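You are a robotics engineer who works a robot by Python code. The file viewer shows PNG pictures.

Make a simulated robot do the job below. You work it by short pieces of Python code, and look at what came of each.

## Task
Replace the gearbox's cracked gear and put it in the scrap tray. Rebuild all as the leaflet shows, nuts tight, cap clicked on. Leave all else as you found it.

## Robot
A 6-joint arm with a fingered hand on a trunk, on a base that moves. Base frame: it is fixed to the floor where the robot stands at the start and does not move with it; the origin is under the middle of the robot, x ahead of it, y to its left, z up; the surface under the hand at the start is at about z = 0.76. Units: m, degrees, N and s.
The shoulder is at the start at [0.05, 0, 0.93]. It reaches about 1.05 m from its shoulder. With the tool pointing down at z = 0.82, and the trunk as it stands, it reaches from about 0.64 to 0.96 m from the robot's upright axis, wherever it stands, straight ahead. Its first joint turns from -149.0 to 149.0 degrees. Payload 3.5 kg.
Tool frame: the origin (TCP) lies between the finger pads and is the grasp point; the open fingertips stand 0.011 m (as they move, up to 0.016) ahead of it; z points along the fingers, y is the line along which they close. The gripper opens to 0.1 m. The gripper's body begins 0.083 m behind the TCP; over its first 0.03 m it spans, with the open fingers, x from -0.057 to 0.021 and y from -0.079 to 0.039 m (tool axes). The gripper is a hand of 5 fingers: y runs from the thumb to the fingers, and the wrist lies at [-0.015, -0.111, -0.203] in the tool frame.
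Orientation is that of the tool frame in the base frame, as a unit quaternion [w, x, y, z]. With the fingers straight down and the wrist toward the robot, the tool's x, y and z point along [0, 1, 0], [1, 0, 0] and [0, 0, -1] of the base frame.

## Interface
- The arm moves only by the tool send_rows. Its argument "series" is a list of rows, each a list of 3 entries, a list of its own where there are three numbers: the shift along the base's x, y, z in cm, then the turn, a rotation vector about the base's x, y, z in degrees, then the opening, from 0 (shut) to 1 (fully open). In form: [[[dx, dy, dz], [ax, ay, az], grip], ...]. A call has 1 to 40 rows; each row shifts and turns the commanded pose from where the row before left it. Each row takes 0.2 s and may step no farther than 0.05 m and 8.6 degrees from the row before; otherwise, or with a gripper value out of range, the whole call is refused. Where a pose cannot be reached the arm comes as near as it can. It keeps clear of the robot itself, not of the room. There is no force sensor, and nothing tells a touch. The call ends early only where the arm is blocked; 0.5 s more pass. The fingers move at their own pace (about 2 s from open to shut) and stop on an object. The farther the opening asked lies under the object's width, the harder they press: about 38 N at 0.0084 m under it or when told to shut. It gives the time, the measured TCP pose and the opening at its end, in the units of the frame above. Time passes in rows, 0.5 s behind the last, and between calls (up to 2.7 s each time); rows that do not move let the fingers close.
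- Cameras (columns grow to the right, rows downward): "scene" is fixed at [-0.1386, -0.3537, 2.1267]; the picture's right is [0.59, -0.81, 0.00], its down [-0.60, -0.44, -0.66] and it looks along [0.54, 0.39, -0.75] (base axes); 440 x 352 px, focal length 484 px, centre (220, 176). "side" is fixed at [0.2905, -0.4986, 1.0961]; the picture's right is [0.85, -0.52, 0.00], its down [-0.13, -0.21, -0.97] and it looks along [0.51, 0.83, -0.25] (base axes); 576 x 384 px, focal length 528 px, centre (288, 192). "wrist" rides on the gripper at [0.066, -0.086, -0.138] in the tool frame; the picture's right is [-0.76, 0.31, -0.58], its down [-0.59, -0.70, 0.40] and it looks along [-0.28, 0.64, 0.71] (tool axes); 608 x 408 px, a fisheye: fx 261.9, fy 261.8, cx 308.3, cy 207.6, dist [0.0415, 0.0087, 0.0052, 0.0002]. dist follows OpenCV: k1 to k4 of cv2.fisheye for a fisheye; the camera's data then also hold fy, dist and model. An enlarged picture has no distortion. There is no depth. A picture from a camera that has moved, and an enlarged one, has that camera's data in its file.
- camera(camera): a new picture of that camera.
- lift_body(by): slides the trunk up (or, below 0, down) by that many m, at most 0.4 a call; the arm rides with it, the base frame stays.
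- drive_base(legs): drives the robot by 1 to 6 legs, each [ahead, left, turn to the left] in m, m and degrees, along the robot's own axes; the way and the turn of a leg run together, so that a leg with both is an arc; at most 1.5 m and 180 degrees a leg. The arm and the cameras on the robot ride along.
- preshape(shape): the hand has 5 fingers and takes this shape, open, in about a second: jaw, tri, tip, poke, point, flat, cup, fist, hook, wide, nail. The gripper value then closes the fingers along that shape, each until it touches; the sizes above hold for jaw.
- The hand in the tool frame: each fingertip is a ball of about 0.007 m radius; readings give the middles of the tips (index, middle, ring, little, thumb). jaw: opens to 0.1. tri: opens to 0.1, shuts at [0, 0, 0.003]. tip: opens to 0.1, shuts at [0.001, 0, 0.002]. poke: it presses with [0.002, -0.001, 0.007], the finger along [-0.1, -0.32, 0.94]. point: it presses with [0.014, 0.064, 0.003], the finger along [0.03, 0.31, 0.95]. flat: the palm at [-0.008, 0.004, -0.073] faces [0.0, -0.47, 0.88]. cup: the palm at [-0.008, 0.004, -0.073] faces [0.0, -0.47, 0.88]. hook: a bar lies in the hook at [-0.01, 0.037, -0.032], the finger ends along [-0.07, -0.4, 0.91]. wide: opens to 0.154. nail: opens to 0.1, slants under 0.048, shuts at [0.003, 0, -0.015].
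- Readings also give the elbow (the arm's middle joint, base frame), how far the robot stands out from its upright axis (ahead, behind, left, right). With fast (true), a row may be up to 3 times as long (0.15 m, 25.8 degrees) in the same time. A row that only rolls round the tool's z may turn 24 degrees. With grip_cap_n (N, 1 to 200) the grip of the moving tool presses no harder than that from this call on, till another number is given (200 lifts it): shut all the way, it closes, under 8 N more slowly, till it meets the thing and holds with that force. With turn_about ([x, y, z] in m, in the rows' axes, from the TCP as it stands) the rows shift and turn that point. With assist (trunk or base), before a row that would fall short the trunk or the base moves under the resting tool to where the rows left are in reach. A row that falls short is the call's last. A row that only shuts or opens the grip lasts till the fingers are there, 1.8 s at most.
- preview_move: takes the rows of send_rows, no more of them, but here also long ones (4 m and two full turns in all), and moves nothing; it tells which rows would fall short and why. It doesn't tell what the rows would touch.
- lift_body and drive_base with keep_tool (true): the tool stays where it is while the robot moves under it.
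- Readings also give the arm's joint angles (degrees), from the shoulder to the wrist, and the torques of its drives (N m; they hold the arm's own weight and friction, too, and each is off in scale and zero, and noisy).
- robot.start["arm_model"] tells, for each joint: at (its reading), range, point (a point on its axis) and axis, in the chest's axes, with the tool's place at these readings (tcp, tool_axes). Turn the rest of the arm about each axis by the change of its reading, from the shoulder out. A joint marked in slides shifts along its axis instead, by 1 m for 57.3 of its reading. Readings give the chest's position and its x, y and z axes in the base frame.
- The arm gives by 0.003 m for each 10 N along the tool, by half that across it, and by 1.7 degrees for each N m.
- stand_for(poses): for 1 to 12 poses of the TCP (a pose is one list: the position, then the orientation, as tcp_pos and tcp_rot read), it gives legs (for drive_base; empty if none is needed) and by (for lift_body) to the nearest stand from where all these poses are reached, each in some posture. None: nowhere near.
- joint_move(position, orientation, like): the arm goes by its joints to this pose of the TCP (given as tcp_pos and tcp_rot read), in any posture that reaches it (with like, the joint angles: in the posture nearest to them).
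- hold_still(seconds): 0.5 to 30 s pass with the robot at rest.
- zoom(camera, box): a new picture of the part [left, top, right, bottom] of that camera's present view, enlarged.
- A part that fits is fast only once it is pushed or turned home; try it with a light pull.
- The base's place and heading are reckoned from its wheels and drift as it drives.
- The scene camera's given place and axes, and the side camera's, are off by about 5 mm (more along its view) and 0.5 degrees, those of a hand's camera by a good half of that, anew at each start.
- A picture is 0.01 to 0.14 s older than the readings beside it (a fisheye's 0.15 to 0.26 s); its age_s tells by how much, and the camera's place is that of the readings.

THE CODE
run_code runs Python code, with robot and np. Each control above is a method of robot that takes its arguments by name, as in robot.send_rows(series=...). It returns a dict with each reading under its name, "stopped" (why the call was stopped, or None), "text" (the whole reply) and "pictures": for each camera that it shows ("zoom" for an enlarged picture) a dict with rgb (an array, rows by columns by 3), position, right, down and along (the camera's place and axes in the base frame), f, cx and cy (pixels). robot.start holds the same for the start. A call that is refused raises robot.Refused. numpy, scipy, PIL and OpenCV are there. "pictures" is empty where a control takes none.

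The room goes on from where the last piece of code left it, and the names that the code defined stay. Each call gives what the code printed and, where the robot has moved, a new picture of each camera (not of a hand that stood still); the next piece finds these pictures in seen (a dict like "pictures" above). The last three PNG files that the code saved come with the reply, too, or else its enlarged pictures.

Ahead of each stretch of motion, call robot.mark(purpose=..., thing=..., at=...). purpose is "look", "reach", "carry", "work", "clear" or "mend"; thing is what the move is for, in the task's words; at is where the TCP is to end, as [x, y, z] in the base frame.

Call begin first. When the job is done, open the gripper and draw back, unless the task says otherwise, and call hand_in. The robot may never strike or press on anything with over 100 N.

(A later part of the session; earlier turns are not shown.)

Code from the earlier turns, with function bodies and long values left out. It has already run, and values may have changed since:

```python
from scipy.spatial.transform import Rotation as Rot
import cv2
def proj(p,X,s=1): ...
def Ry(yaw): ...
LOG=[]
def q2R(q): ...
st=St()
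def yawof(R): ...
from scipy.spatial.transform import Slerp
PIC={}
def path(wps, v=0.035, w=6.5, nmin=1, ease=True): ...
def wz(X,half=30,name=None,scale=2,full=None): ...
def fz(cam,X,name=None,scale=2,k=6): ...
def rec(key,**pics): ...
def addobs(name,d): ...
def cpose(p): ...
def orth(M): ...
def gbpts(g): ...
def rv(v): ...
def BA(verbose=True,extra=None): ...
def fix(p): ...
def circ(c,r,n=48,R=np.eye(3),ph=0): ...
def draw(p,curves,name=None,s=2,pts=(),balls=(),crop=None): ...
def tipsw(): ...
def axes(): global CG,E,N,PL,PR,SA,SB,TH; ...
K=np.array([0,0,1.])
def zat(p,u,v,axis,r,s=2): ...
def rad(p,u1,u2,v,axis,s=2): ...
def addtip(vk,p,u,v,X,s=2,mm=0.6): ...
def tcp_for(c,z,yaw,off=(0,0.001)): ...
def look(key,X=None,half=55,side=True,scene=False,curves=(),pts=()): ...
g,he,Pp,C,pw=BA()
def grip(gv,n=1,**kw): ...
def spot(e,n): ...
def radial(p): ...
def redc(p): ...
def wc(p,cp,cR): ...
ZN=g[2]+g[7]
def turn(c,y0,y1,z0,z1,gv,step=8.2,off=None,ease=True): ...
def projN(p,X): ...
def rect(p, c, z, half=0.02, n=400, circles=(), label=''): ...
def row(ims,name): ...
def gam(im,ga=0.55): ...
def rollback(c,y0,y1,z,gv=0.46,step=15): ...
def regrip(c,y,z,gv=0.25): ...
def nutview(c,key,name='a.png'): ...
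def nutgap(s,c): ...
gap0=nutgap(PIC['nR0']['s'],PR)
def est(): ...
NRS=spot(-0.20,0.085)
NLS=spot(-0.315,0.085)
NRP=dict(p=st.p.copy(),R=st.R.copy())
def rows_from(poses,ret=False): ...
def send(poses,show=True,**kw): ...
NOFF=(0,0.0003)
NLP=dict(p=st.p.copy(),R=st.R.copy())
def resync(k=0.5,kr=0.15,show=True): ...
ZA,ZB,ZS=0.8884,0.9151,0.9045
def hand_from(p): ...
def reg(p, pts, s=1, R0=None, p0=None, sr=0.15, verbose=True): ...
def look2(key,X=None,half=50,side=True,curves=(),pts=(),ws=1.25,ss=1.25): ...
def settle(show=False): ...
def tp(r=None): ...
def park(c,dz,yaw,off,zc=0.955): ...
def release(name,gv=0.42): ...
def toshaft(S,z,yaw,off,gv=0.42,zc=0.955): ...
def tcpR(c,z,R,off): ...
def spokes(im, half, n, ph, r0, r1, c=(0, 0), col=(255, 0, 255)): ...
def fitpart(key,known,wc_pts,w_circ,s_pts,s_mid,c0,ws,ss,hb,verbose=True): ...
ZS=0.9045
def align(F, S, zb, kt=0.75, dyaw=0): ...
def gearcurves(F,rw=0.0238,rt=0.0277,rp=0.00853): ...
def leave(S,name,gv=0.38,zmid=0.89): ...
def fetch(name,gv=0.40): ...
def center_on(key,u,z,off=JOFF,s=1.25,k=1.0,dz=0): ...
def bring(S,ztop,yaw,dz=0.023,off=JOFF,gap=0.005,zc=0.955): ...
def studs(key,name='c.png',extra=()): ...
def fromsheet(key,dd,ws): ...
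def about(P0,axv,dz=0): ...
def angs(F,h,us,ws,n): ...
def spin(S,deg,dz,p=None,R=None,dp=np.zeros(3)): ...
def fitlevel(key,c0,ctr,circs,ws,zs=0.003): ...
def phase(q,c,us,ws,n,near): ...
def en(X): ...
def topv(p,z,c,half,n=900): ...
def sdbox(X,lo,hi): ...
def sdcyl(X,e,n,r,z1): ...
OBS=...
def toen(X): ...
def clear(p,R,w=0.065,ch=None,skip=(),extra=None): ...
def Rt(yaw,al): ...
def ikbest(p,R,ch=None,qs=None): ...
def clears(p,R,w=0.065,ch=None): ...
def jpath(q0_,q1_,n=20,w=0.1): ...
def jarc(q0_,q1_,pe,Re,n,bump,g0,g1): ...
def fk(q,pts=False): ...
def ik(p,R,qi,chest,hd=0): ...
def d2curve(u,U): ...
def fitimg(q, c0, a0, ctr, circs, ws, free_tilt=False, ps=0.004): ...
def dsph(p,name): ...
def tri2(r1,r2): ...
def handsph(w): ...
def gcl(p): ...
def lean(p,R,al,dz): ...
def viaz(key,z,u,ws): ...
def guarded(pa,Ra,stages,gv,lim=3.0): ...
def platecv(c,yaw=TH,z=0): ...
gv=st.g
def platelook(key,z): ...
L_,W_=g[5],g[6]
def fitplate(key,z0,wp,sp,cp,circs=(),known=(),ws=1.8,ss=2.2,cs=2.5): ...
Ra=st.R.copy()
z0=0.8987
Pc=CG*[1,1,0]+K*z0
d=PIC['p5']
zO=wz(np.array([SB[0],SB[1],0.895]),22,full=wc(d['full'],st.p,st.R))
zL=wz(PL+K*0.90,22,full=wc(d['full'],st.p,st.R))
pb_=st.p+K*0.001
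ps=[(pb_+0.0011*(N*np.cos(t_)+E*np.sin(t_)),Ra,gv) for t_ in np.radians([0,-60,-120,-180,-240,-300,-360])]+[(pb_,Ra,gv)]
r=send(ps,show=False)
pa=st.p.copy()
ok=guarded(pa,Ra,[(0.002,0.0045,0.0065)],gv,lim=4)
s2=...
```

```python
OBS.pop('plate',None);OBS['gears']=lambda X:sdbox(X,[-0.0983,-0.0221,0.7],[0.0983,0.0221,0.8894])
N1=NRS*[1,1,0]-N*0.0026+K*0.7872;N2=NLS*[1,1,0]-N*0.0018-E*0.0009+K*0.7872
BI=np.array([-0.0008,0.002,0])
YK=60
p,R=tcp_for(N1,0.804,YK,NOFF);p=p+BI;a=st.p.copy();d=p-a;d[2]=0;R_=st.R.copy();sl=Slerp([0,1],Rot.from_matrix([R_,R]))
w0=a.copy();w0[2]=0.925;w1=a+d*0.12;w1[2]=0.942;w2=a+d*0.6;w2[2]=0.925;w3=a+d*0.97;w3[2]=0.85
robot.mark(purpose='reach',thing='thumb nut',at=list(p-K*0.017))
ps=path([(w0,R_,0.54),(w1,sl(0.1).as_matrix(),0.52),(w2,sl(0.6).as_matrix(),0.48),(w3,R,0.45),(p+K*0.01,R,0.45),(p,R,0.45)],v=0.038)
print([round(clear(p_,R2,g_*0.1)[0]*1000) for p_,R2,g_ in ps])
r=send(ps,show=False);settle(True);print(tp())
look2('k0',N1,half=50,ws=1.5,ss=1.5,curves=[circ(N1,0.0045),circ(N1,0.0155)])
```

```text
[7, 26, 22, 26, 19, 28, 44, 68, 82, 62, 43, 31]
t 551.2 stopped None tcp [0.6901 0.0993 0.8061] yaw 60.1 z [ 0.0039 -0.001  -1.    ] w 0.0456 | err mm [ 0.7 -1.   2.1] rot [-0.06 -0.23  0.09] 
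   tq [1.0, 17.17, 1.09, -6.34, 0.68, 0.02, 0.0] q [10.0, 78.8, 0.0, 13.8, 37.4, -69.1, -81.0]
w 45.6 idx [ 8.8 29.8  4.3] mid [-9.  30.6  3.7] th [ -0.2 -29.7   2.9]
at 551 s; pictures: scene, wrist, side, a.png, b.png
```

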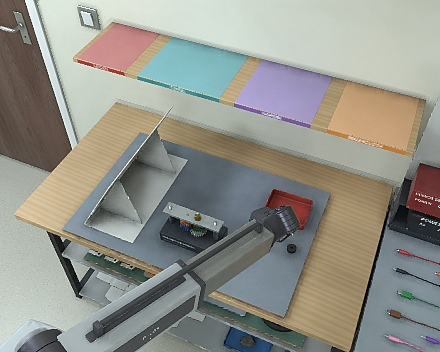

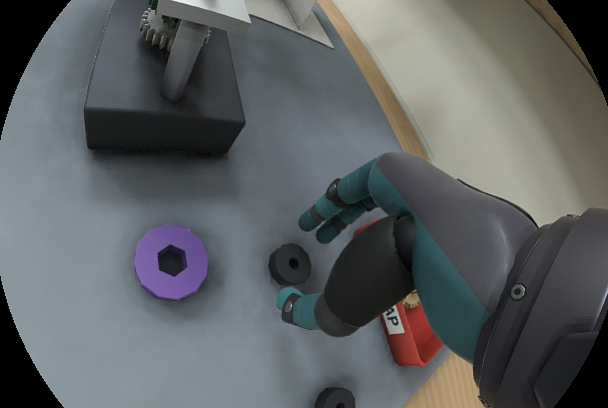

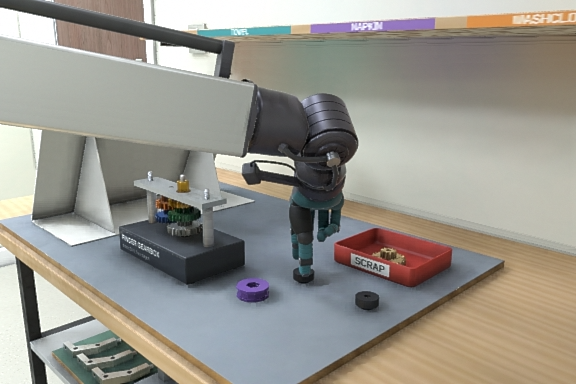

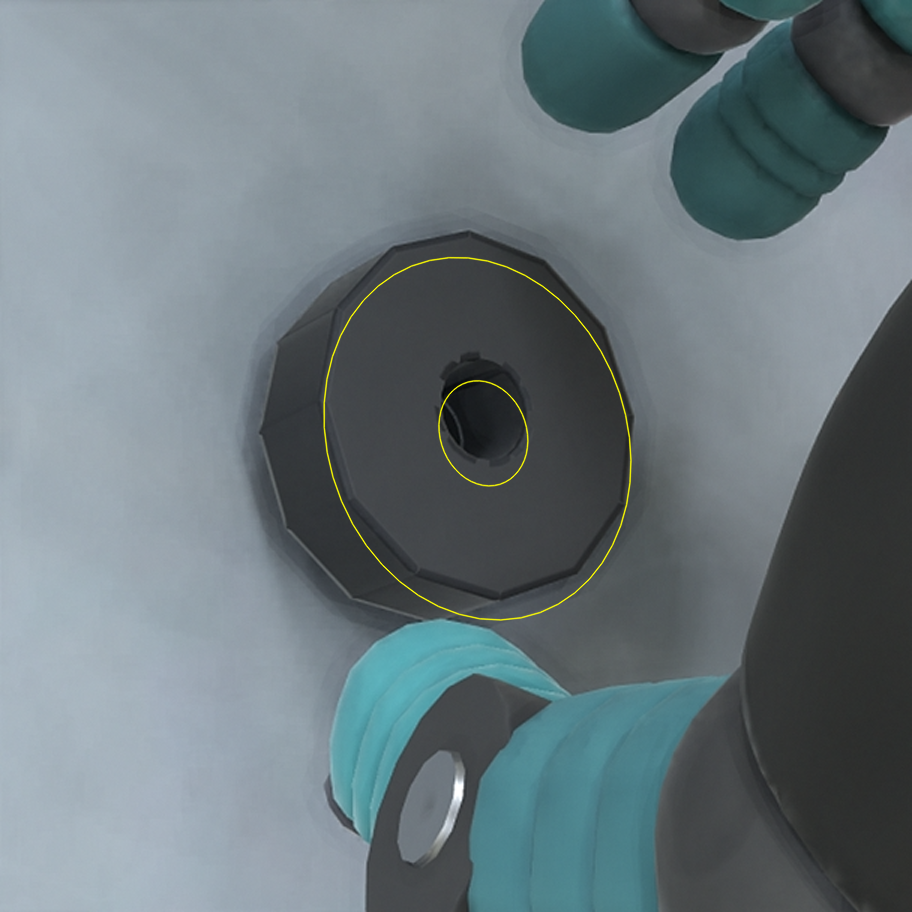

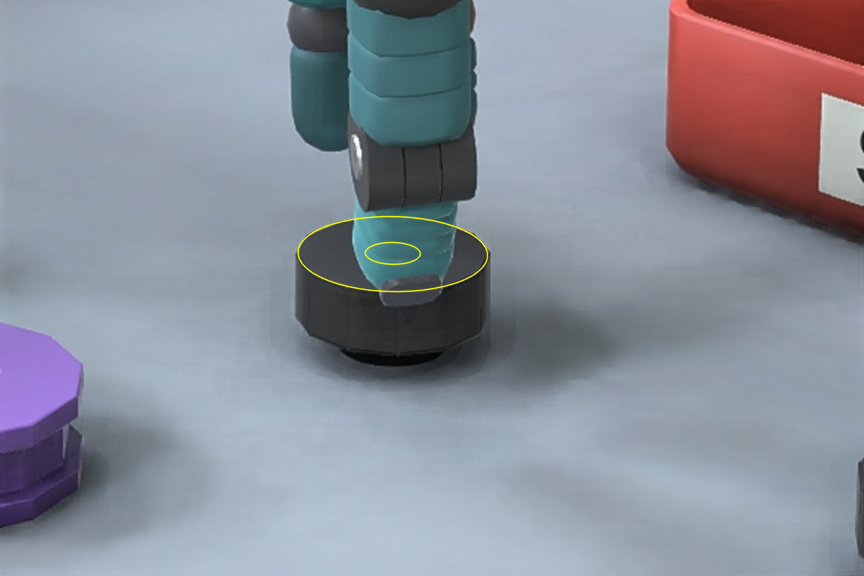

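```python
q,X,p1=center_on('k0',(484,409),0.7875,off=NOFF,s=1.5);p1[2]=0.7867;R1=st.R.copy()
r=send([(p1+K*0.013,R1,0.44),(p1+K*0.006,R1,0.43),(p1+K*0.001,R1,0.42),(p1,R1,0.36),(p1,R1,0.26)],show=False,grip_cap_n=10);settle(True);print(tp())
look2('k1',N1,half=50,ws=1.5,ss=1.5)
cc=st.p+st.R@np.array([0,0.0003,-0.001]);draw(wc(PIC['k1']['w'],st.p,st.R),[circ(cc,0.0045),circ(cc,0.0155)],'a.png',s=1.5);
```

```text
in tool mm [-0.8  0.7 16.5] move [ 0.9 -0.1  0. ]
t 554.0 stopped None tcp [0.6915 0.0986 0.789 ] yaw 60.1 z [ 0.0039 -0.001  -1.    ] w 0.0278 | err mm [ 1.2 -1.6  2.3] rot [-0.06 -0.23  0.09] 
   tq [0.9, 16.9, 1.26, -7.26, 0.67, -0.02, 0.01] q [10.0, 77.4, 0.0, 14.0, 37.7, -68.0, -81.9]
w 27.8 idx [ 8.2 19.8  4. ] mid [-9.5 20.1  4.2] th [  0.7 -20.5   2.9]
at 554 s; pictures: scene, wrist, side, b.png, a.png
```

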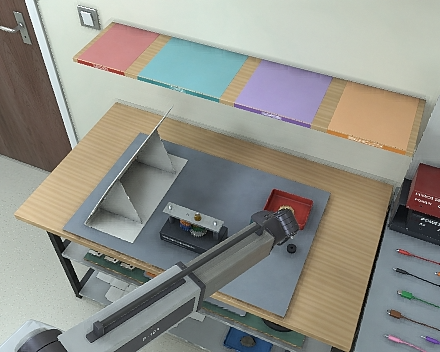

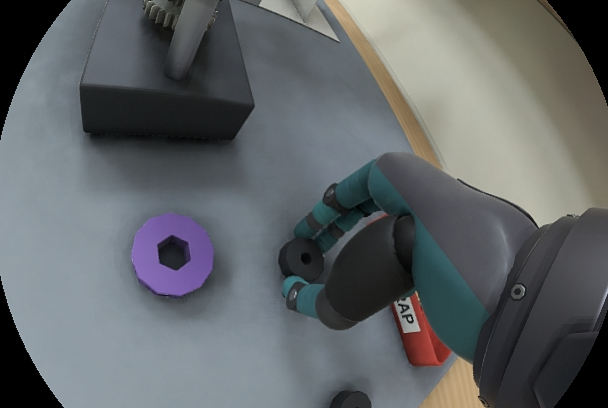

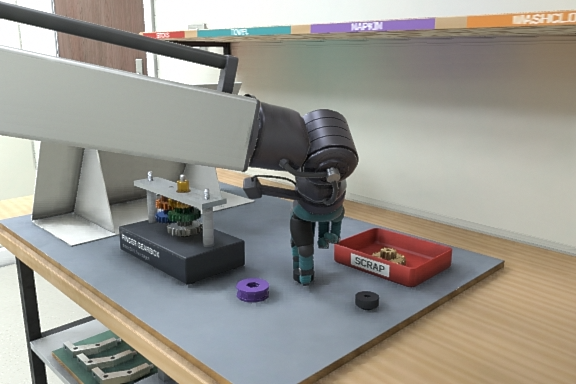

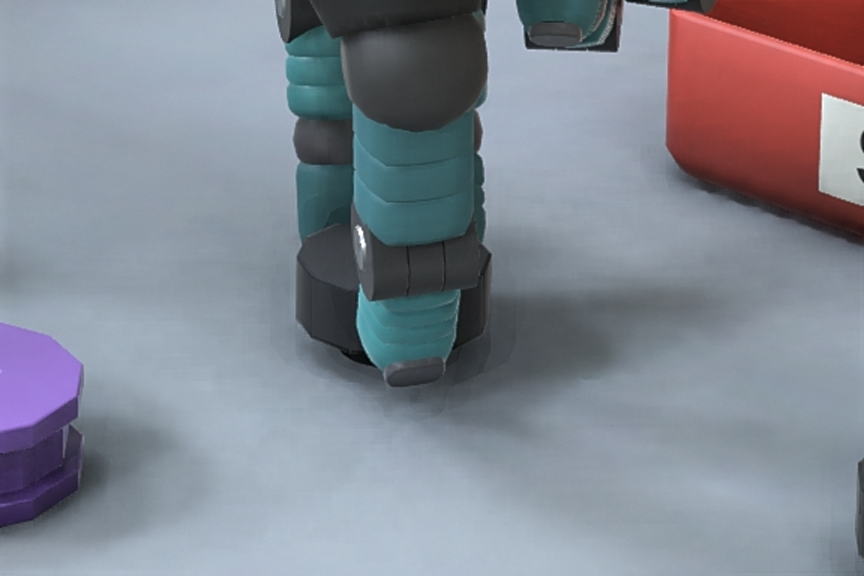

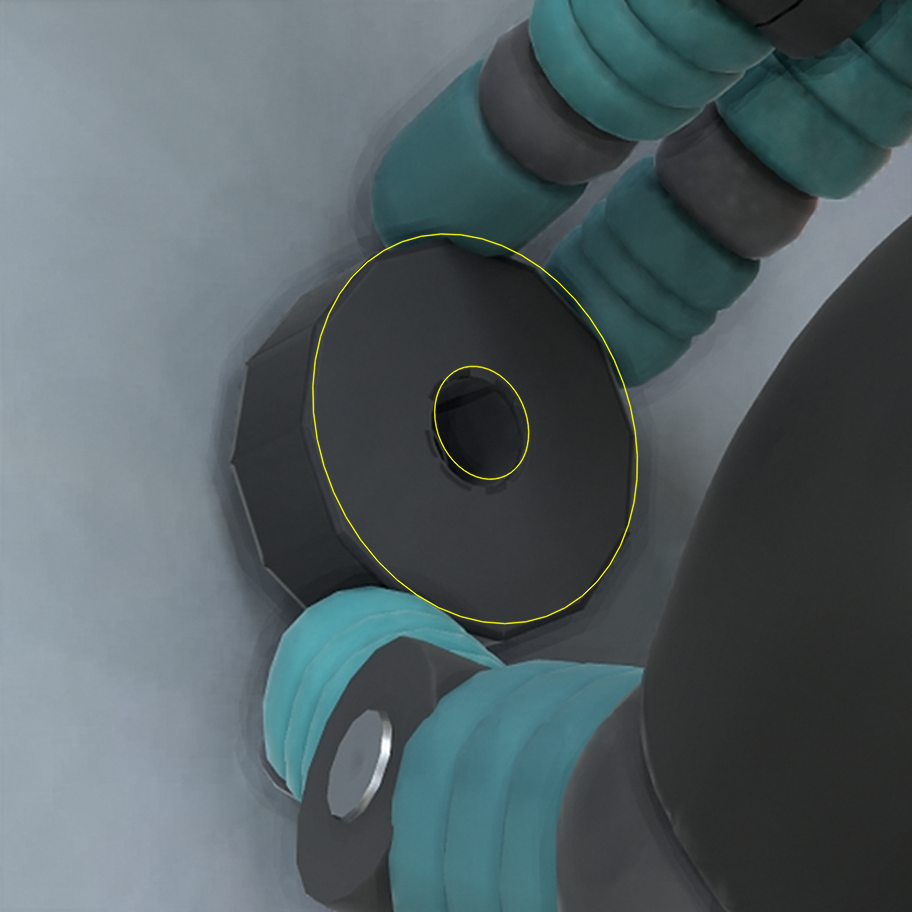

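```python
Y1=130;gv=st.g;offN=(0,-0.0003)
p,R=tcp_for(PR,0.924,Y1,offN);p=p+np.array([0.001,0.002,0]);a=st.p.copy();d=p-a;d[2]=0;R_=st.R.copy();sl=Slerp([0,1],Rot.from_matrix([R_,R]))
w0=a+K*0.02;w1=a+d*0.1;w1[2]=0.87;w2=a+d*0.5;w2[2]=0.928;w3=a+d*0.9;w3[2]=0.934
ps=path([(w0,R_,gv),(w1,sl(0.15).as_matrix(),gv),(w2,sl(0.6).as_matrix(),gv),(w3,sl(0.93).as_matrix(),gv),(p+K*0.004,R,gv),(p,R,gv)],v=0.03)
print([round(clear(p_,R2,g_*0.1)[0]*1000) for p_,R2,g_ in ps])
pr=robot.preview_move(series=rows_from(ps));print(pr['text'][:200])
if 'every row' in pr['text']:
    robot.mark(purpose='carry',thing='thumb nut',at=[PR[0],PR[1],0.9094])
    r=send(ps,show=False);settle();settle(True);print(tp())
    cN=PR*[1,1,0]+K*0.925
    look2('k2',cN-K*0.012,half=60,ws=1.5,ss=2,curves=[circ(cN,0.0045),circ(cN,0.0155),circ(cN-K*0.016,0.009),circ(PR*[1,1,0]+K*g[2],0.0045)]+platecv(CG*[1,1,0]+K*g[2])[:1])
    s2=fz('scene',cN);PIC['k2']['sc']=s2;draw(s2,[circ(cN,0.0045),circ(cN,0.0155)],'c.png',s=2)
```

```text
[23, 44, 68, 77, 69, 62, 53, 45, 39, 33, 25, 19, 18, 17, 11]
every row is in reach
fingertips at the last pose, as now bent (base frame): [[0.565, 0.208, 0.921], [0.579, 0.219, 0.921], [0.615, 0.198, 0.977], [0.62, 0.206, 0.984], [0.598, 0.182, 0.922]]
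t 558.5 stopped None tcp [0.5839 0.1985 0.9257] yaw 129.6 z [ 0.005   0.0039 -1.    ] w 0.0248 | err mm [-0.4 -1.2  1.7] rot [ 0.23 -0.29 -0.38] 
   tq [1.07, 16.68, 1.25, -2.62, 0.58, -0.76, 0.02] q [-0.4, 88.3, 0.0, 13.5, 30.1, -111.0, -124.3]
w 24.8 idx [ 8.2 19.8  4. ] mid [-8.1 20.7  3.9] th [  1.  -22.9   3. ]
at 559 s; pictures: scene, wrist, side, a.png, b.png, c.png
```

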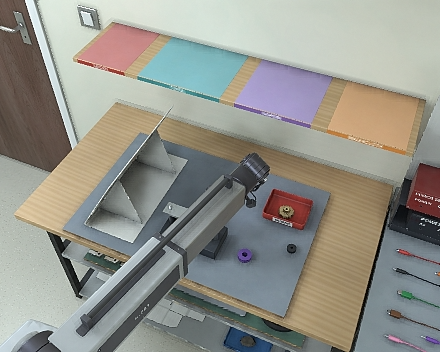

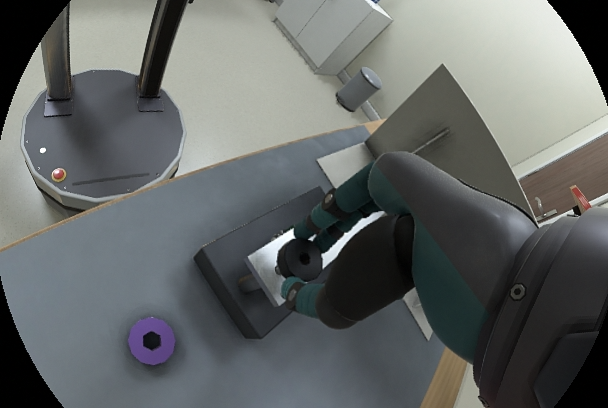

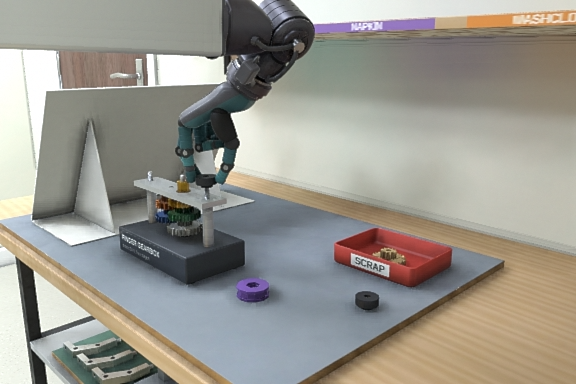

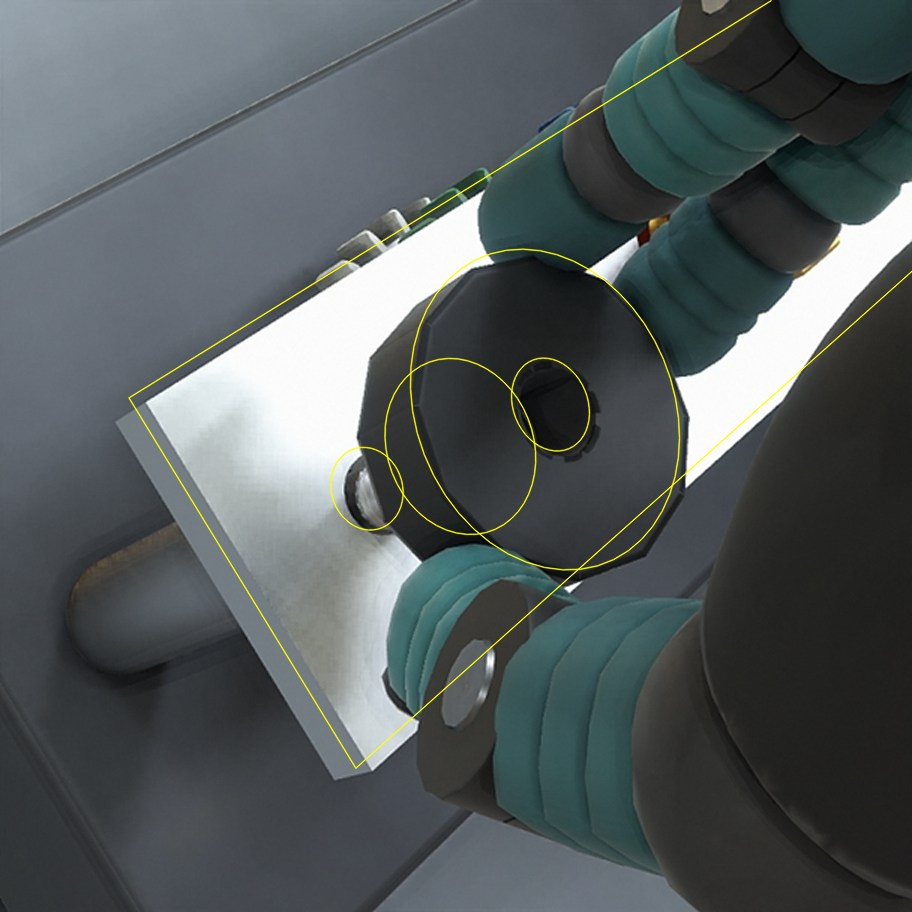

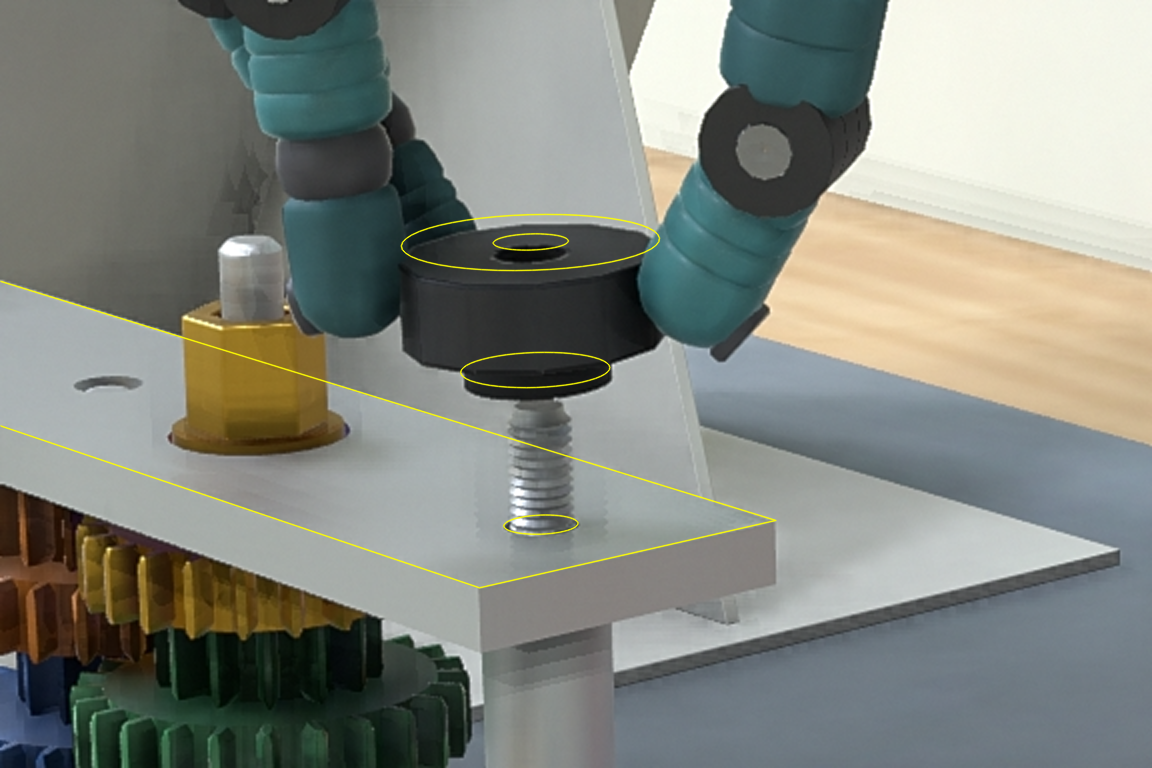

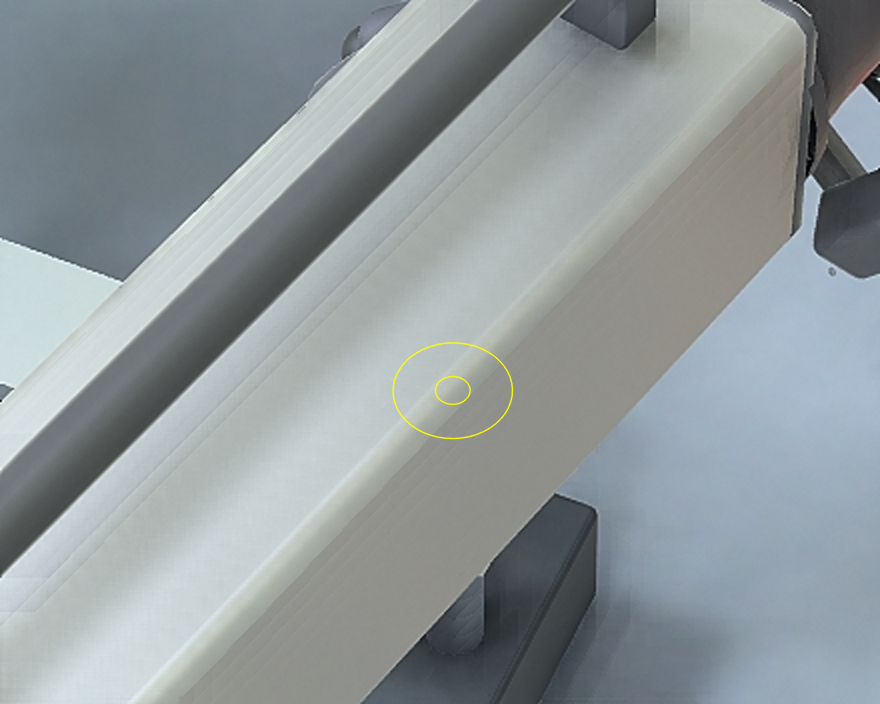

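```python
PT=CG*[1,1,0]+K*g[2]
kn=[(PT-E*L_-N*W_,(147,402)),(PT-E*L_+N*W_,(372,770))]
F=fitpart('k2',kn,[(0,(558,414))],[],[(0,(530,254))],[(0.016,537,382)],cN,1.5,2,0.016)
print('bottom - stud mm',(F['bot']-[PR[0],PR[1],ZS])*1000)
```

```text
hand-cmd [-1.09 -1.87  0.37] [-0.04 -0.07  0.03] | top [0.5835 0.1975 0.9234] bottom [0.5838 0.1974 0.9074] tilt deg [-0.78  0.33] sd [0.17 0.37 0.19] [2.33 5.28] 
res [-0.1  0.2 -0.1  0.2  0.1 -0.4  0.4  0.1 -0. ]
bottom - stud mm [ 0.2044 -0.0127  2.909 ]
at 559 s; pictures: none, as the robot has not moved
```

```python
pa=st.p.copy();Ra=st.R.copy()
ok=guarded(pa,Ra,[(0.002,0.0045,0.007),(0.010,0.0125,0.0138)],gv,lim=3.5)
s=fz('side',PR+K*0.90);print('gap',nutgap(s,PR*[1,1,0])-gap0)
if ok:
    robot.mark(purpose='work',thing='thumb nut',at=[PR[0],PR[1],0.9095])
    cR=PR*[1,1,0]+np.array([0.0003,0.002,0]);z0=st.p[2]
    ps=turn(cR,Y1,-108,z0-0.0002,z0-0.0011,0.255,off=offN)
    pr=robot.preview_move(series=rows_from(ps));print(pr['text'][:100])
    if 'every row' in pr['text']:
        r=send(ps,show=False,grip_cap_n=12);settle(True);print(tp())
s=fz('side',PR+K*0.90);print('gap',nutgap(s,PR*[1,1,0])-gap0);nutview(PR*[1,1,0],'k3')
```

```text
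down 7.0 ez 0.4 tq [1.56, 16.14, 1.18, -2.66, 0.47, -0.64, 0.02]
down 13.8 ez 1.9 tq [2.39, 15.79, 1.16, -2.91, 0.22, -0.84, 0.01]
gap 0.005000000000000003
every row is in reach
fingertips at the last pose, as now bent (base frame): [[0.587, 0.176, 0.905],
t 567.6 stopped None tcp [0.5846 0.1991 0.9108] yaw -107.8 z [ 0.002  -0.0003 -1.    ] w 0.0246 | err mm [ 0.9 -0.   1.7] rot [-0.02 -0.11  0.17] 
   tq [4.37, 15.7, 1.17, -2.78, -1.13, -0.59, 0.08] q [-16.3, 87.0, 0.0, 11.5, -31.4, -107.1, 120.0]
w 24.6 idx [ 9.  20.2  4.2] mid [-8.1 19.4  4.6] th [ -0.2 -21.5   2.7]
gap 0.004600000000000002
at 568 s; pictures: scene, wrist, side, a.png
```

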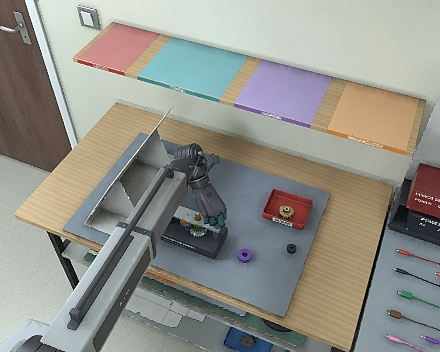

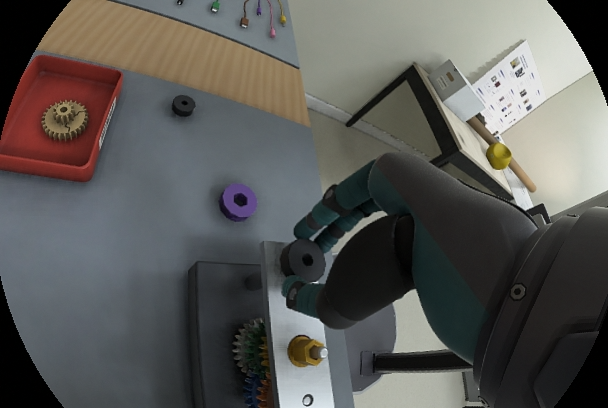

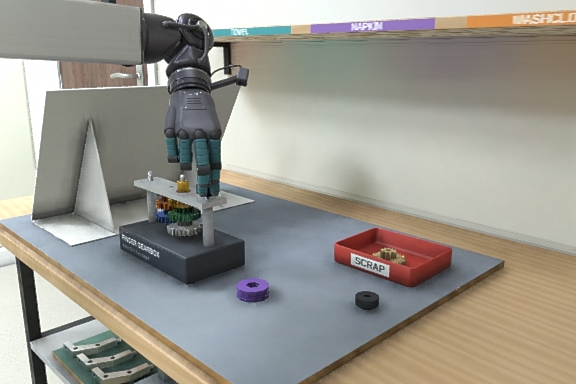

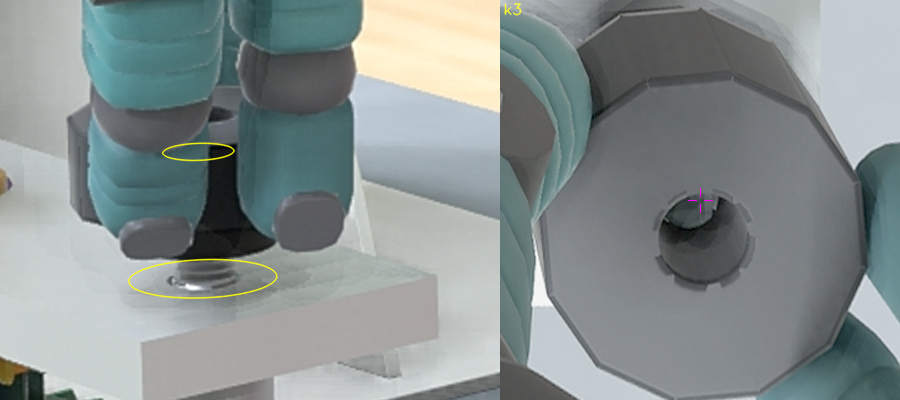

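```python
def coff(y): return np.array([np.interp(y,[-108,13,130],[-0.0005,-0.0006,0.0009]),np.interp(y,[-108,13,130],[0.0036,0.0026,0.0024]),0])
def stroke(c,y0,y1,z0,z1,gv,cf=coff):
    out=[]
    for (p,R,g_),y in zip(turn(c,y0,y1,z0,z1,gv,off=offN),np.linspace(y0,y1,len(turn(c,y0,y1,z0,z1,gv))+1)[1:]): out.append((p+cf(y),R,g_))
    return out
def back(c,y0,y1,z,gv,cf=coff):
    cm=c+0.5*(cf(y0)+cf(y1))*[1,0.8,0]
    p,R=tcp_for(c+cf(y1),z,y1,offN)
    return rollback(cm,y0,y1,z)+[(p,R,0.42),(p,R,gv)]
def gapnow(c,g0): return nutgap(fz('side',c+K*0.90),c)-g0
cR=PR*[1,1,0];ZOF=0.9055
gap=0.0044
r=send(back(cR,-108,130,ZOF+gap,0.255),show=False);gap=gapnow(cR,gap0);print('gap after 1: %.2f'%(gap*1000),tp(),r['joint torques'])
r=send(stroke(cR,130,-108,ZOF+gap-0.0003,ZOF+gap-0.0011,0.255),show=False);print('gap at end of 2: %.2f'%(gapnow(cR,gap0)*1000),tp(),r['joint torques'])
r=send(back(cR,-108,130,ZOF+gap-0.0008,0.255),show=False);gap=gapnow(cR,gap0);print('gap after 2: %.2f'%(gap*1000),tp(),r['joint torques'])
nutview(cR,'k4')
```

```text
gap after 1: 4.60 w 27.1 idx [ 7.8 19.7  4. ] mid [-8.9 18.4  2.9] th [ -0.1 -19.6   0.9] [0.07, 16.64, 1.26, -3.57, 0.73, -0.78, 0.03]
gap at end of 2: 3.70 w 27.1 idx [ 7.8 19.7  4. ] mid [-9.  19.4  2.3] th [  0.6 -20.9   3.2] [1.59, 13.95, 1.29, -3.38, -0.57, -0.74, 0.01]
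gap after 2: 3.60 w 26.9 idx [ 9.  19.6  4. ] mid [-7.6 18.5  3.3] th [ -0.8 -19.8   1.7] [1.64, 16.76, 1.31, -3.31, 0.44, -0.92, 0.05]
at 586 s; pictures: scene, wrist, side, a.png
```

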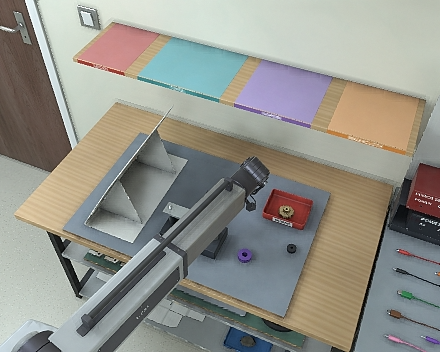

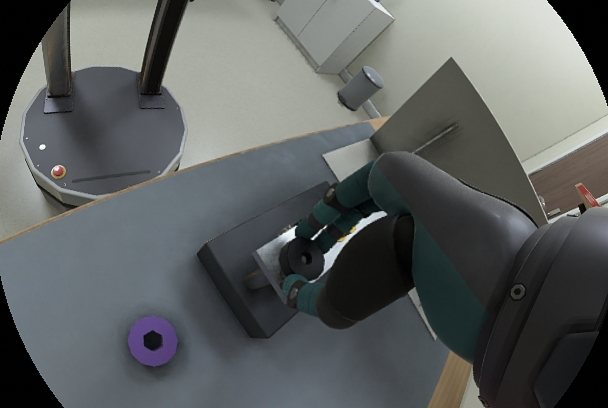

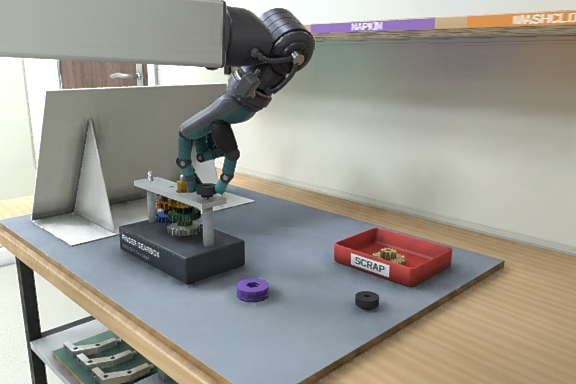

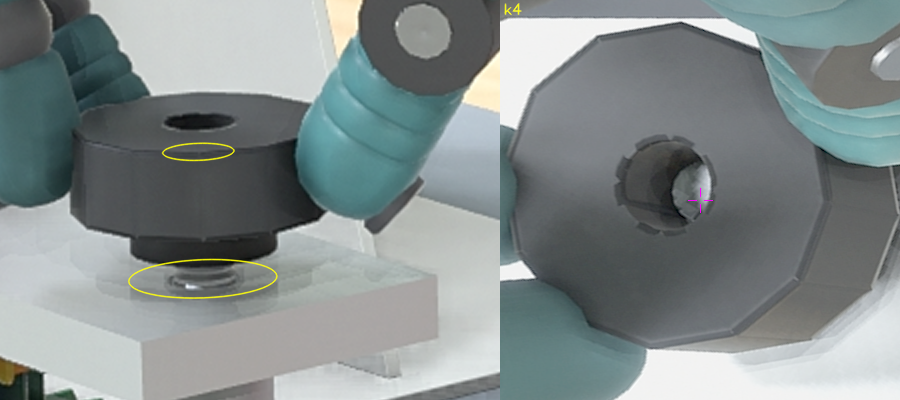

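```python
ZOF=0.9050
for i in range(4):
    r=send(stroke(cR,130,-108,st.p[2]-0.0001,st.p[2]-0.0009,0.255),show=False);tq=r['joint torques']
    if r['stopped']: break
    r=send(back(cR,-108,130,ZOF+max(gap-0.0008,0),0.255),show=False);gap=gapnow(cR,gap0);print('gap %.2f'%(gap*1000),tp(),tq)
    if r['stopped'] or gap<0.0007: break
nutview(cR,'k5')
```

```text
gap 3.00 w 26.8 idx [ 8.6 19.3  3.5] mid [-9.2 18.5  3.5] th [  0.6 -20.2   2.1] [1.69, 15.11, 1.27, -2.62, -0.49, -0.4, -0.01]
gap 2.10 w 27.8 idx [ 8.6 19.3  3.5] mid [-8.9 19.3  2.4] th [  0.6 -20.9   2.1] [0.24, 14.83, 1.29, -3.84, -0.35, -0.83, -0.01]
gap 1.30 w 28.9 idx [ 8.2 20.5  4.2] mid [-9.  20.7  3.6] th [  0.  -21.2   2.1] [0.3, 15.49, 1.07, -2.61, -0.3, -0.61, 0.05]
gap 0.60 w 26.8 idx [ 9.  19.1  4.1] mid [-7.7 18.6  3.3] th [  0.6 -20.6   1.9] [0.88, 15.59, 1.15, -4.23, -0.32, -1.06, -0.07]
at 636 s; pictures: scene, wrist, side, a.png
```

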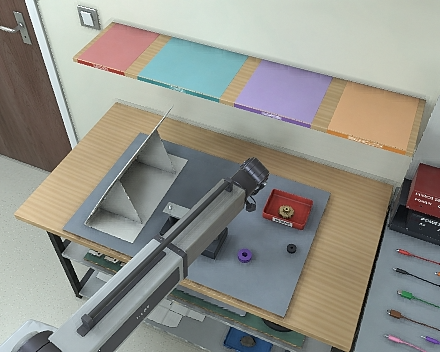

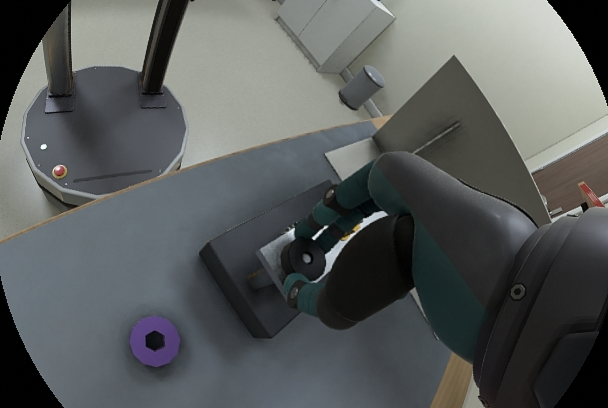

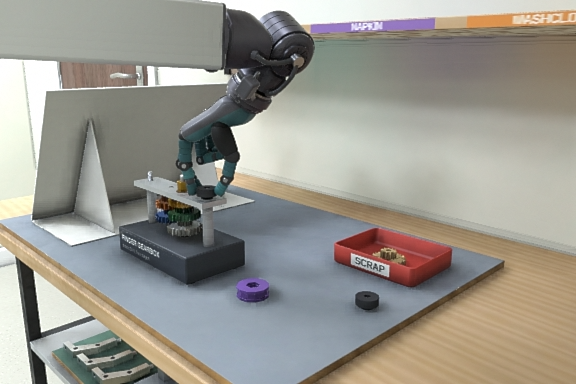

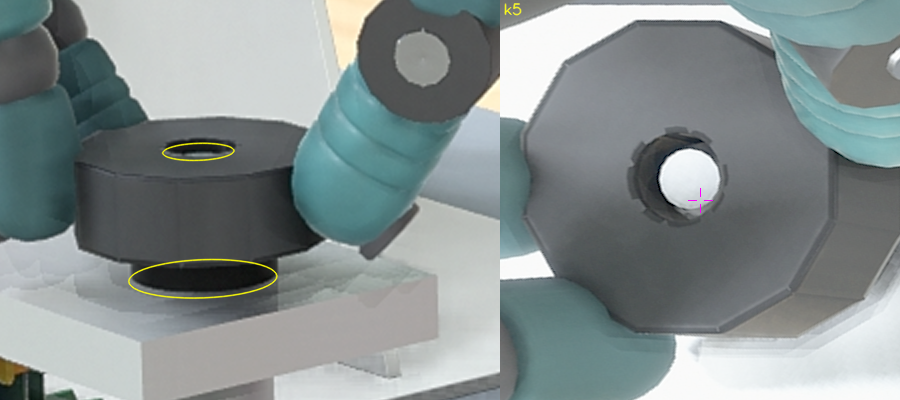

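```python
for i,r_ in enumerate(LOG):
    if abs(r_['joint torques'][6])>0.18: print(i,r_['t'],r_['joint torques'],round(yawof(q2R(r_['tcp_rot']))),r_['tcp_pos'])
def tighten(c,y0,ysegs,z,gv=0.245,cap=25,lim=0.25,cf=coff):
    y=y0
    for y1 in ysegs:
        n=max(2,int(np.ceil(abs(y1-y)/7.5)));ys=np.linspace(y,y1,n+1)[1:]
        ps=[(tcp_for(c,z,yy,offN)[0]+cf(yy),Ry(yy),gv) for yy in ys]
        r=send(ps,show=False,grip_cap_n=cap);y=y1
        print('yaw',y,'meas %.1f'%yawof(st.mR),'gap %.2f'%(gapnow(c,gap0)*1000),r['joint torques'],tp())
        if abs(r['joint torques'][6])>lim or r['stopped']: break
    return y
robot.mark(purpose='work',thing='thumb nut',at=[PR[0],PR[1],0.9045])
y=tighten(cR,130,[30,5,-20,-42,-64,-86,-108],ZOF+0.0001)
nutview(cR,'k6')
```

```text
yaw 30 meas 29.8 gap 0.20 [0.08, 14.12, 1.25, -1.69, 0.47, 1.26, 0.0] w 23.6 idx [ 9.  19.1  4.1] mid [-8.9 18.4  4.1] th [ -0.4 -20.8   3.5]
yaw 5 meas 4.9 gap 0.10 [0.82, 13.25, 1.11, -3.11, 0.0, 1.21, -0.02] w 26.0 idx [ 9.  19.1  4.1] mid [-8.7 19.4  4. ] th [  0.  -22.4   3.4]
yaw -20 meas -20.0 gap 0.00 [1.03, 13.26, 1.16, -4.04, -0.37, 0.48, 0.01] w 24.5 idx [ 9.  19.1  4.1] mid [-7.9 18.8  3.4] th [  0.  -22.4   3.4]
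yaw -42 meas -42.1 gap -0.10 [-0.07, 13.63, 1.23, -3.82, -0.27, 0.13, -0.03] w 23.8 idx [ 9.9 19.8  3.6] mid [-8.1 20.1  4.4] th [  0.4 -21.2   2.3]
yaw -64 meas -64.0 gap -0.10 [0.66, 13.91, 1.21, -3.49, -0.42, -0.17, -0.04] w 25.7 idx [ 9.2 18.7  4.4] mid [-8.1 20.1  4.4] th [  0.4 -21.2   2.3]
yaw -86 meas -86.1 gap -0.20 [1.25, 15.05, 1.05, -2.22, -0.51, -0.23, 0.03] w 23.5 idx [ 9.2 18.7  4.4] mid [-9.4 18.9  3.5] th [ -1.3 -21.6   3.7]
yaw -108 meas -108.1 gap -0.10 [0.08, 14.78, 1.36, -4.93, -0.09, -1.61, -0.04] w 23.8 idx [ 9.2 18.7  4.4] mid [-9.4 18.9  3.5] th [  0.3 -20.9   2.7]
at 646 s; pictures: scene, wrist, side, a.png
```

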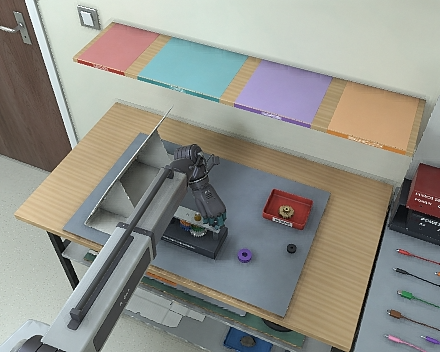

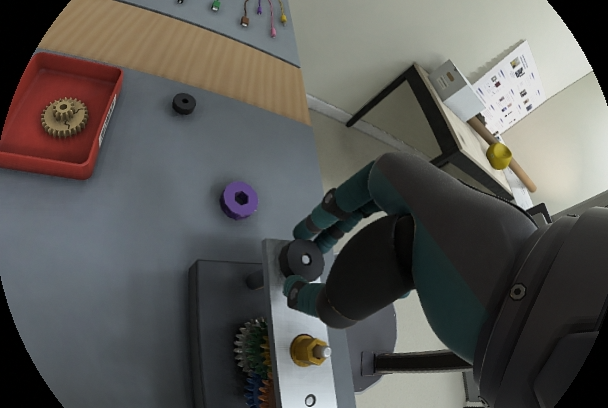

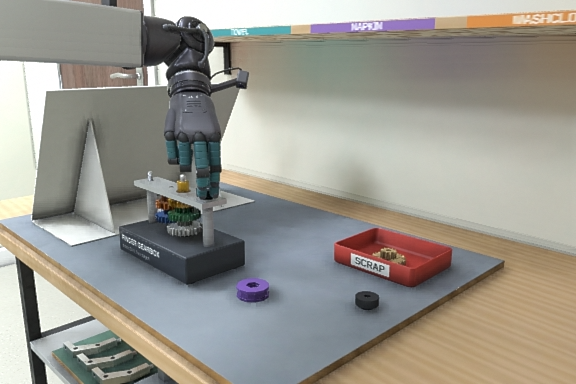

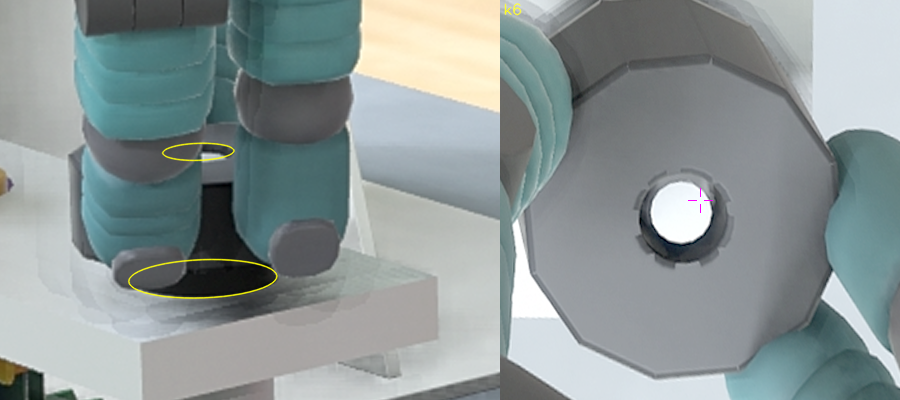

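```python
def toolrect(key,z=-0.001,half=0.022,n=500):
    d=PIC[key];p=fix(wc(d['w'],d['cp'],d['cR']));t=(np.arange(n)-n/2)*2*half/n;U,V=np.meshgrid(t,t)
    X=d['cp']+np.stack([-U,-V,0*U+z],-1)@d['cR'].T;m=projN(p,X).astype(np.float32);im=cv2.remap(p['rgb'],m[...,0],m[...,1],cv2.INTER_CUBIC)
    im=gam(im,0.6);cv2.putText(im,key,(3,14),0,0.5,(255,255,0),1);return im
row([toolrect('k5'),toolrect('k6')],'a.png');print(list(PIC.keys()))
```

```text
['p0', 'p1', 'p2', 'p3', 'cap_g', 'cap_up', 'cap_dn', 'pul0', 'pul_g', 'pul_up', 'pul_dn', 'pul_rel', 'nR0', 'nR1', 'nR2', 'nR3', 'nR4', 'nR5', 'nR6', 'nR7', 'nR8', 'nR9', 'nR10', 'nR11', 'nR12', 'nR_dn', 'nR_rel', 'nL0', 'nL1', 'nL2', 'nL3', 'nL4', 'nL5', 'nL6', 'nL7', 'nL8', 'nL9', 'nL10', 'nL11', 'nL12', 'nL13', 'nL_rel', 'pl0', 'pl_g', 'pl_up', 'pl_rel', 'y0', 'y1', 'y_g', 'y2', 'y3', 'y_dn', 'y_rel', 'o0', 'o1', 'o_g', 'o_up', 'o_dn', 'g0', 'g_up', 'b0', 'b_up', 't0', 't_g', 't_up', 't_dn', 's0', 's1', 's_g', 's_up', 'w0', 'w1', 'w2', 'w3', 'w4', 'b1', 'b2', 'b3', 'b4', 'b5', 'm0', 'm1', 'm2', 'm3', 'g1', 'g2', 'gf', 'over', 'tip', 'f0', 'f1', 'f2', 'f3', 'kn', 'f4', 'f5', 'n0', 'n1', 'n2', 'n3', 'g4', 'g5', 'g6', 'g7', 'o', 'o2', 'o3', 'o4', 'oa', 'y4', 'p4', 'p5', 'p6', 'p7', 'nutR', 'nutL', 'k0', 'k1', 'k2', 'k3', 'k4', 'k5', 'k6']
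at 646 s; pictures: a.png
```

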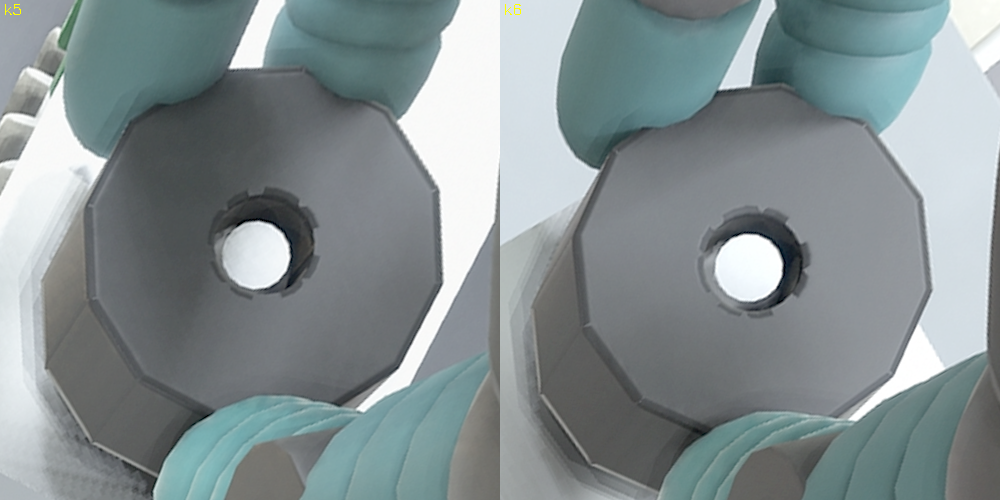

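```python
zt=ZOF-0.0002
r=send(back(cR,-108,45,zt,0.225),show=False,grip_cap_n=30);settle();print(tp());nutview(cR,'k7')
ps=[(tcp_for(cR,zt,yy,offN)[0]+coff(yy),Ry(yy),0.225) for yy in(41,34,27,20,13,6,0)]
r=send(ps,show=False);print(r['joint torques'],tp());settle();nutview(cR,'k8')
def worldrect(key,c,z=ZN):
    d=PIC[key];im=gam(rect(wc(d['w'],d['cp'],d['cR']),c,z,half=0.022,n=500,label=key),0.6);return im
row([worldrect(k_,cR) for k_ in('k6','k7','k8')],'a.png');print(gapnow(cR,gap0))
```

```text
w 25.7 idx [ 8.4 19.2  4.2] mid [-9.4 18.9  4.4] th [  0.3 -20.8   1.9]
[1.87, 12.75, 1.15, -4.25, -0.25, 0.73, 0.04] w 25.1 idx [ 8.6 18.1  4.4] mid [-9.  18.8  3.6] th [ -1.4 -22.4   3.6]
-9.999999999999983e-05
at 656 s; pictures: scene, wrist, side, a.png
```

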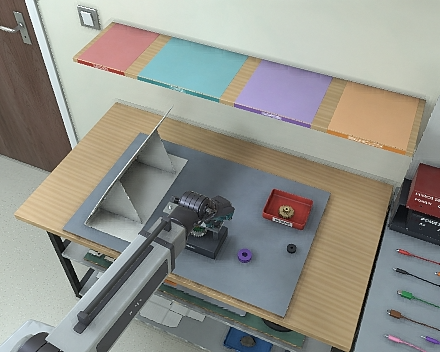

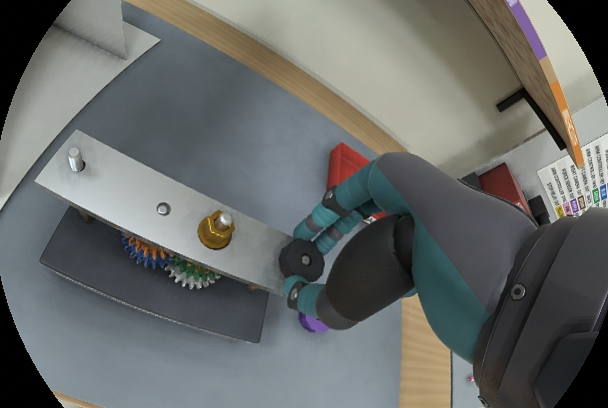

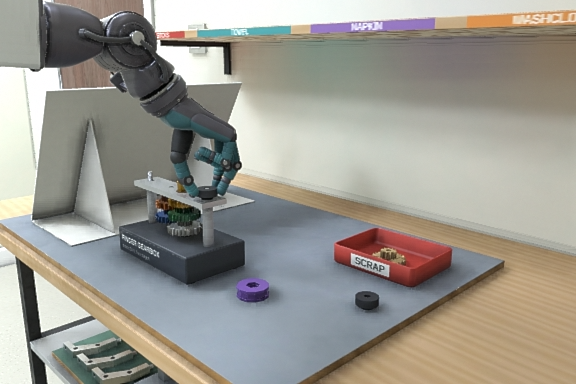

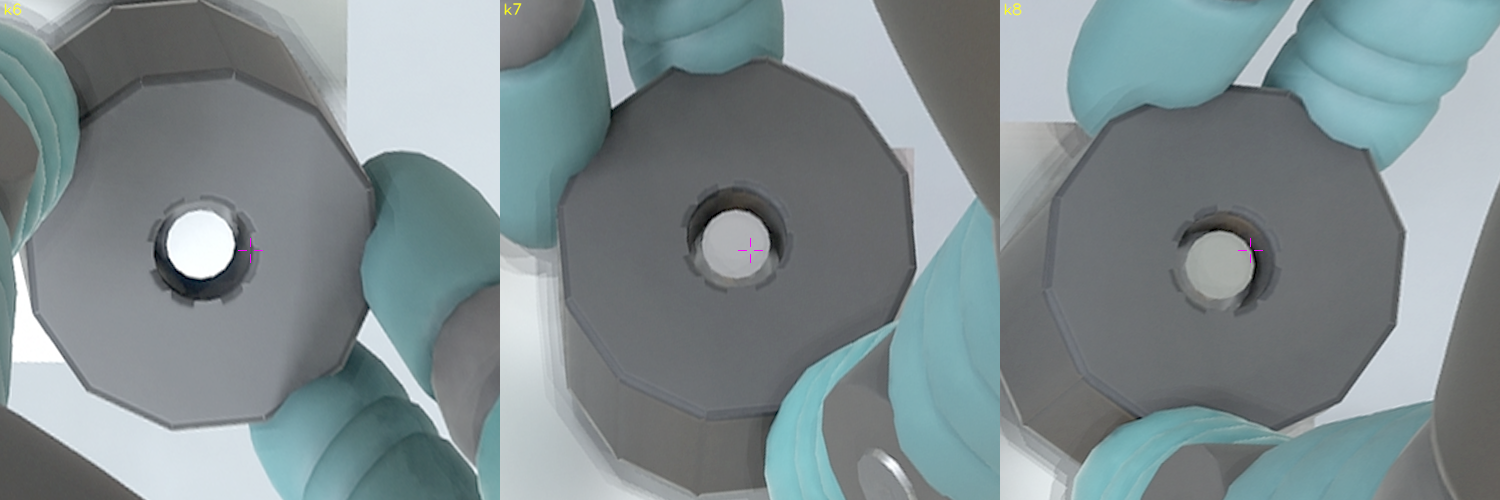

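```python
def crop_side(key,c,sc=4):
    s=fix(PIC[key]['s']);u=proj(s,c+K*0.897,sc);im=draw(s,[circ(c+K*ZN,0.0043),circ(c+K*g[2],0.009)],s=sc)
    x,y=int(u[0]),int(u[1]);im=gam(im[y-260:y+200,x-330:x+330],0.6);cv2.putText(im,key,(3,14),0,0.5,(255,255,0),1);return im
print([ (k_,list(PIC[k_].keys())) for k_ in('nR0','nR1')])
row([crop_side('nR0',cR),crop_side('k8',cR)],'b.png')
ims=[]
for i,(y0,y1) in enumerate([(0,-24),(-24,-48)]):
    ps=[(tcp_for(cR,zt,yy,offN)[0]+coff(yy),Ry(yy),0.225) for yy in np.linspace(y0,y1,5)[1:]]
    r=send(ps,show=False);print(y1,r['joint torques'],tp());nutview(cR,'k9%d'%i);ims.append(worldrect('k9%d'%i,cR))
row([worldrect('k8',cR)]+ims,'a.png')
```

```text
[('nR0', ['full', 'w', 's', 'tcp', 'R', 'cp', 'cR', 'tips', 'q']), ('nR1', ['w', 'tcp', 'R', 'cp', 'cR', 'tips', 'q'])]
-24 [-1.73, 13.57, 1.3, -2.16, 0.05, 1.04, 0.2] w 23.8 idx [ 9.6 19.3  4. ] mid [-9.  18.8  3.6] th [ -2.4 -20.9   3.4]
-48 [-0.96, 13.7, 1.02, -2.03, -0.17, 0.56, 0.07] w 23.4 idx [ 9.6 19.3  4. ] mid [-8.5 19.8  3.6] th [ -0.4 -21.1   3.6]
at 658 s; pictures: scene, wrist, side, b.png, a.png
```

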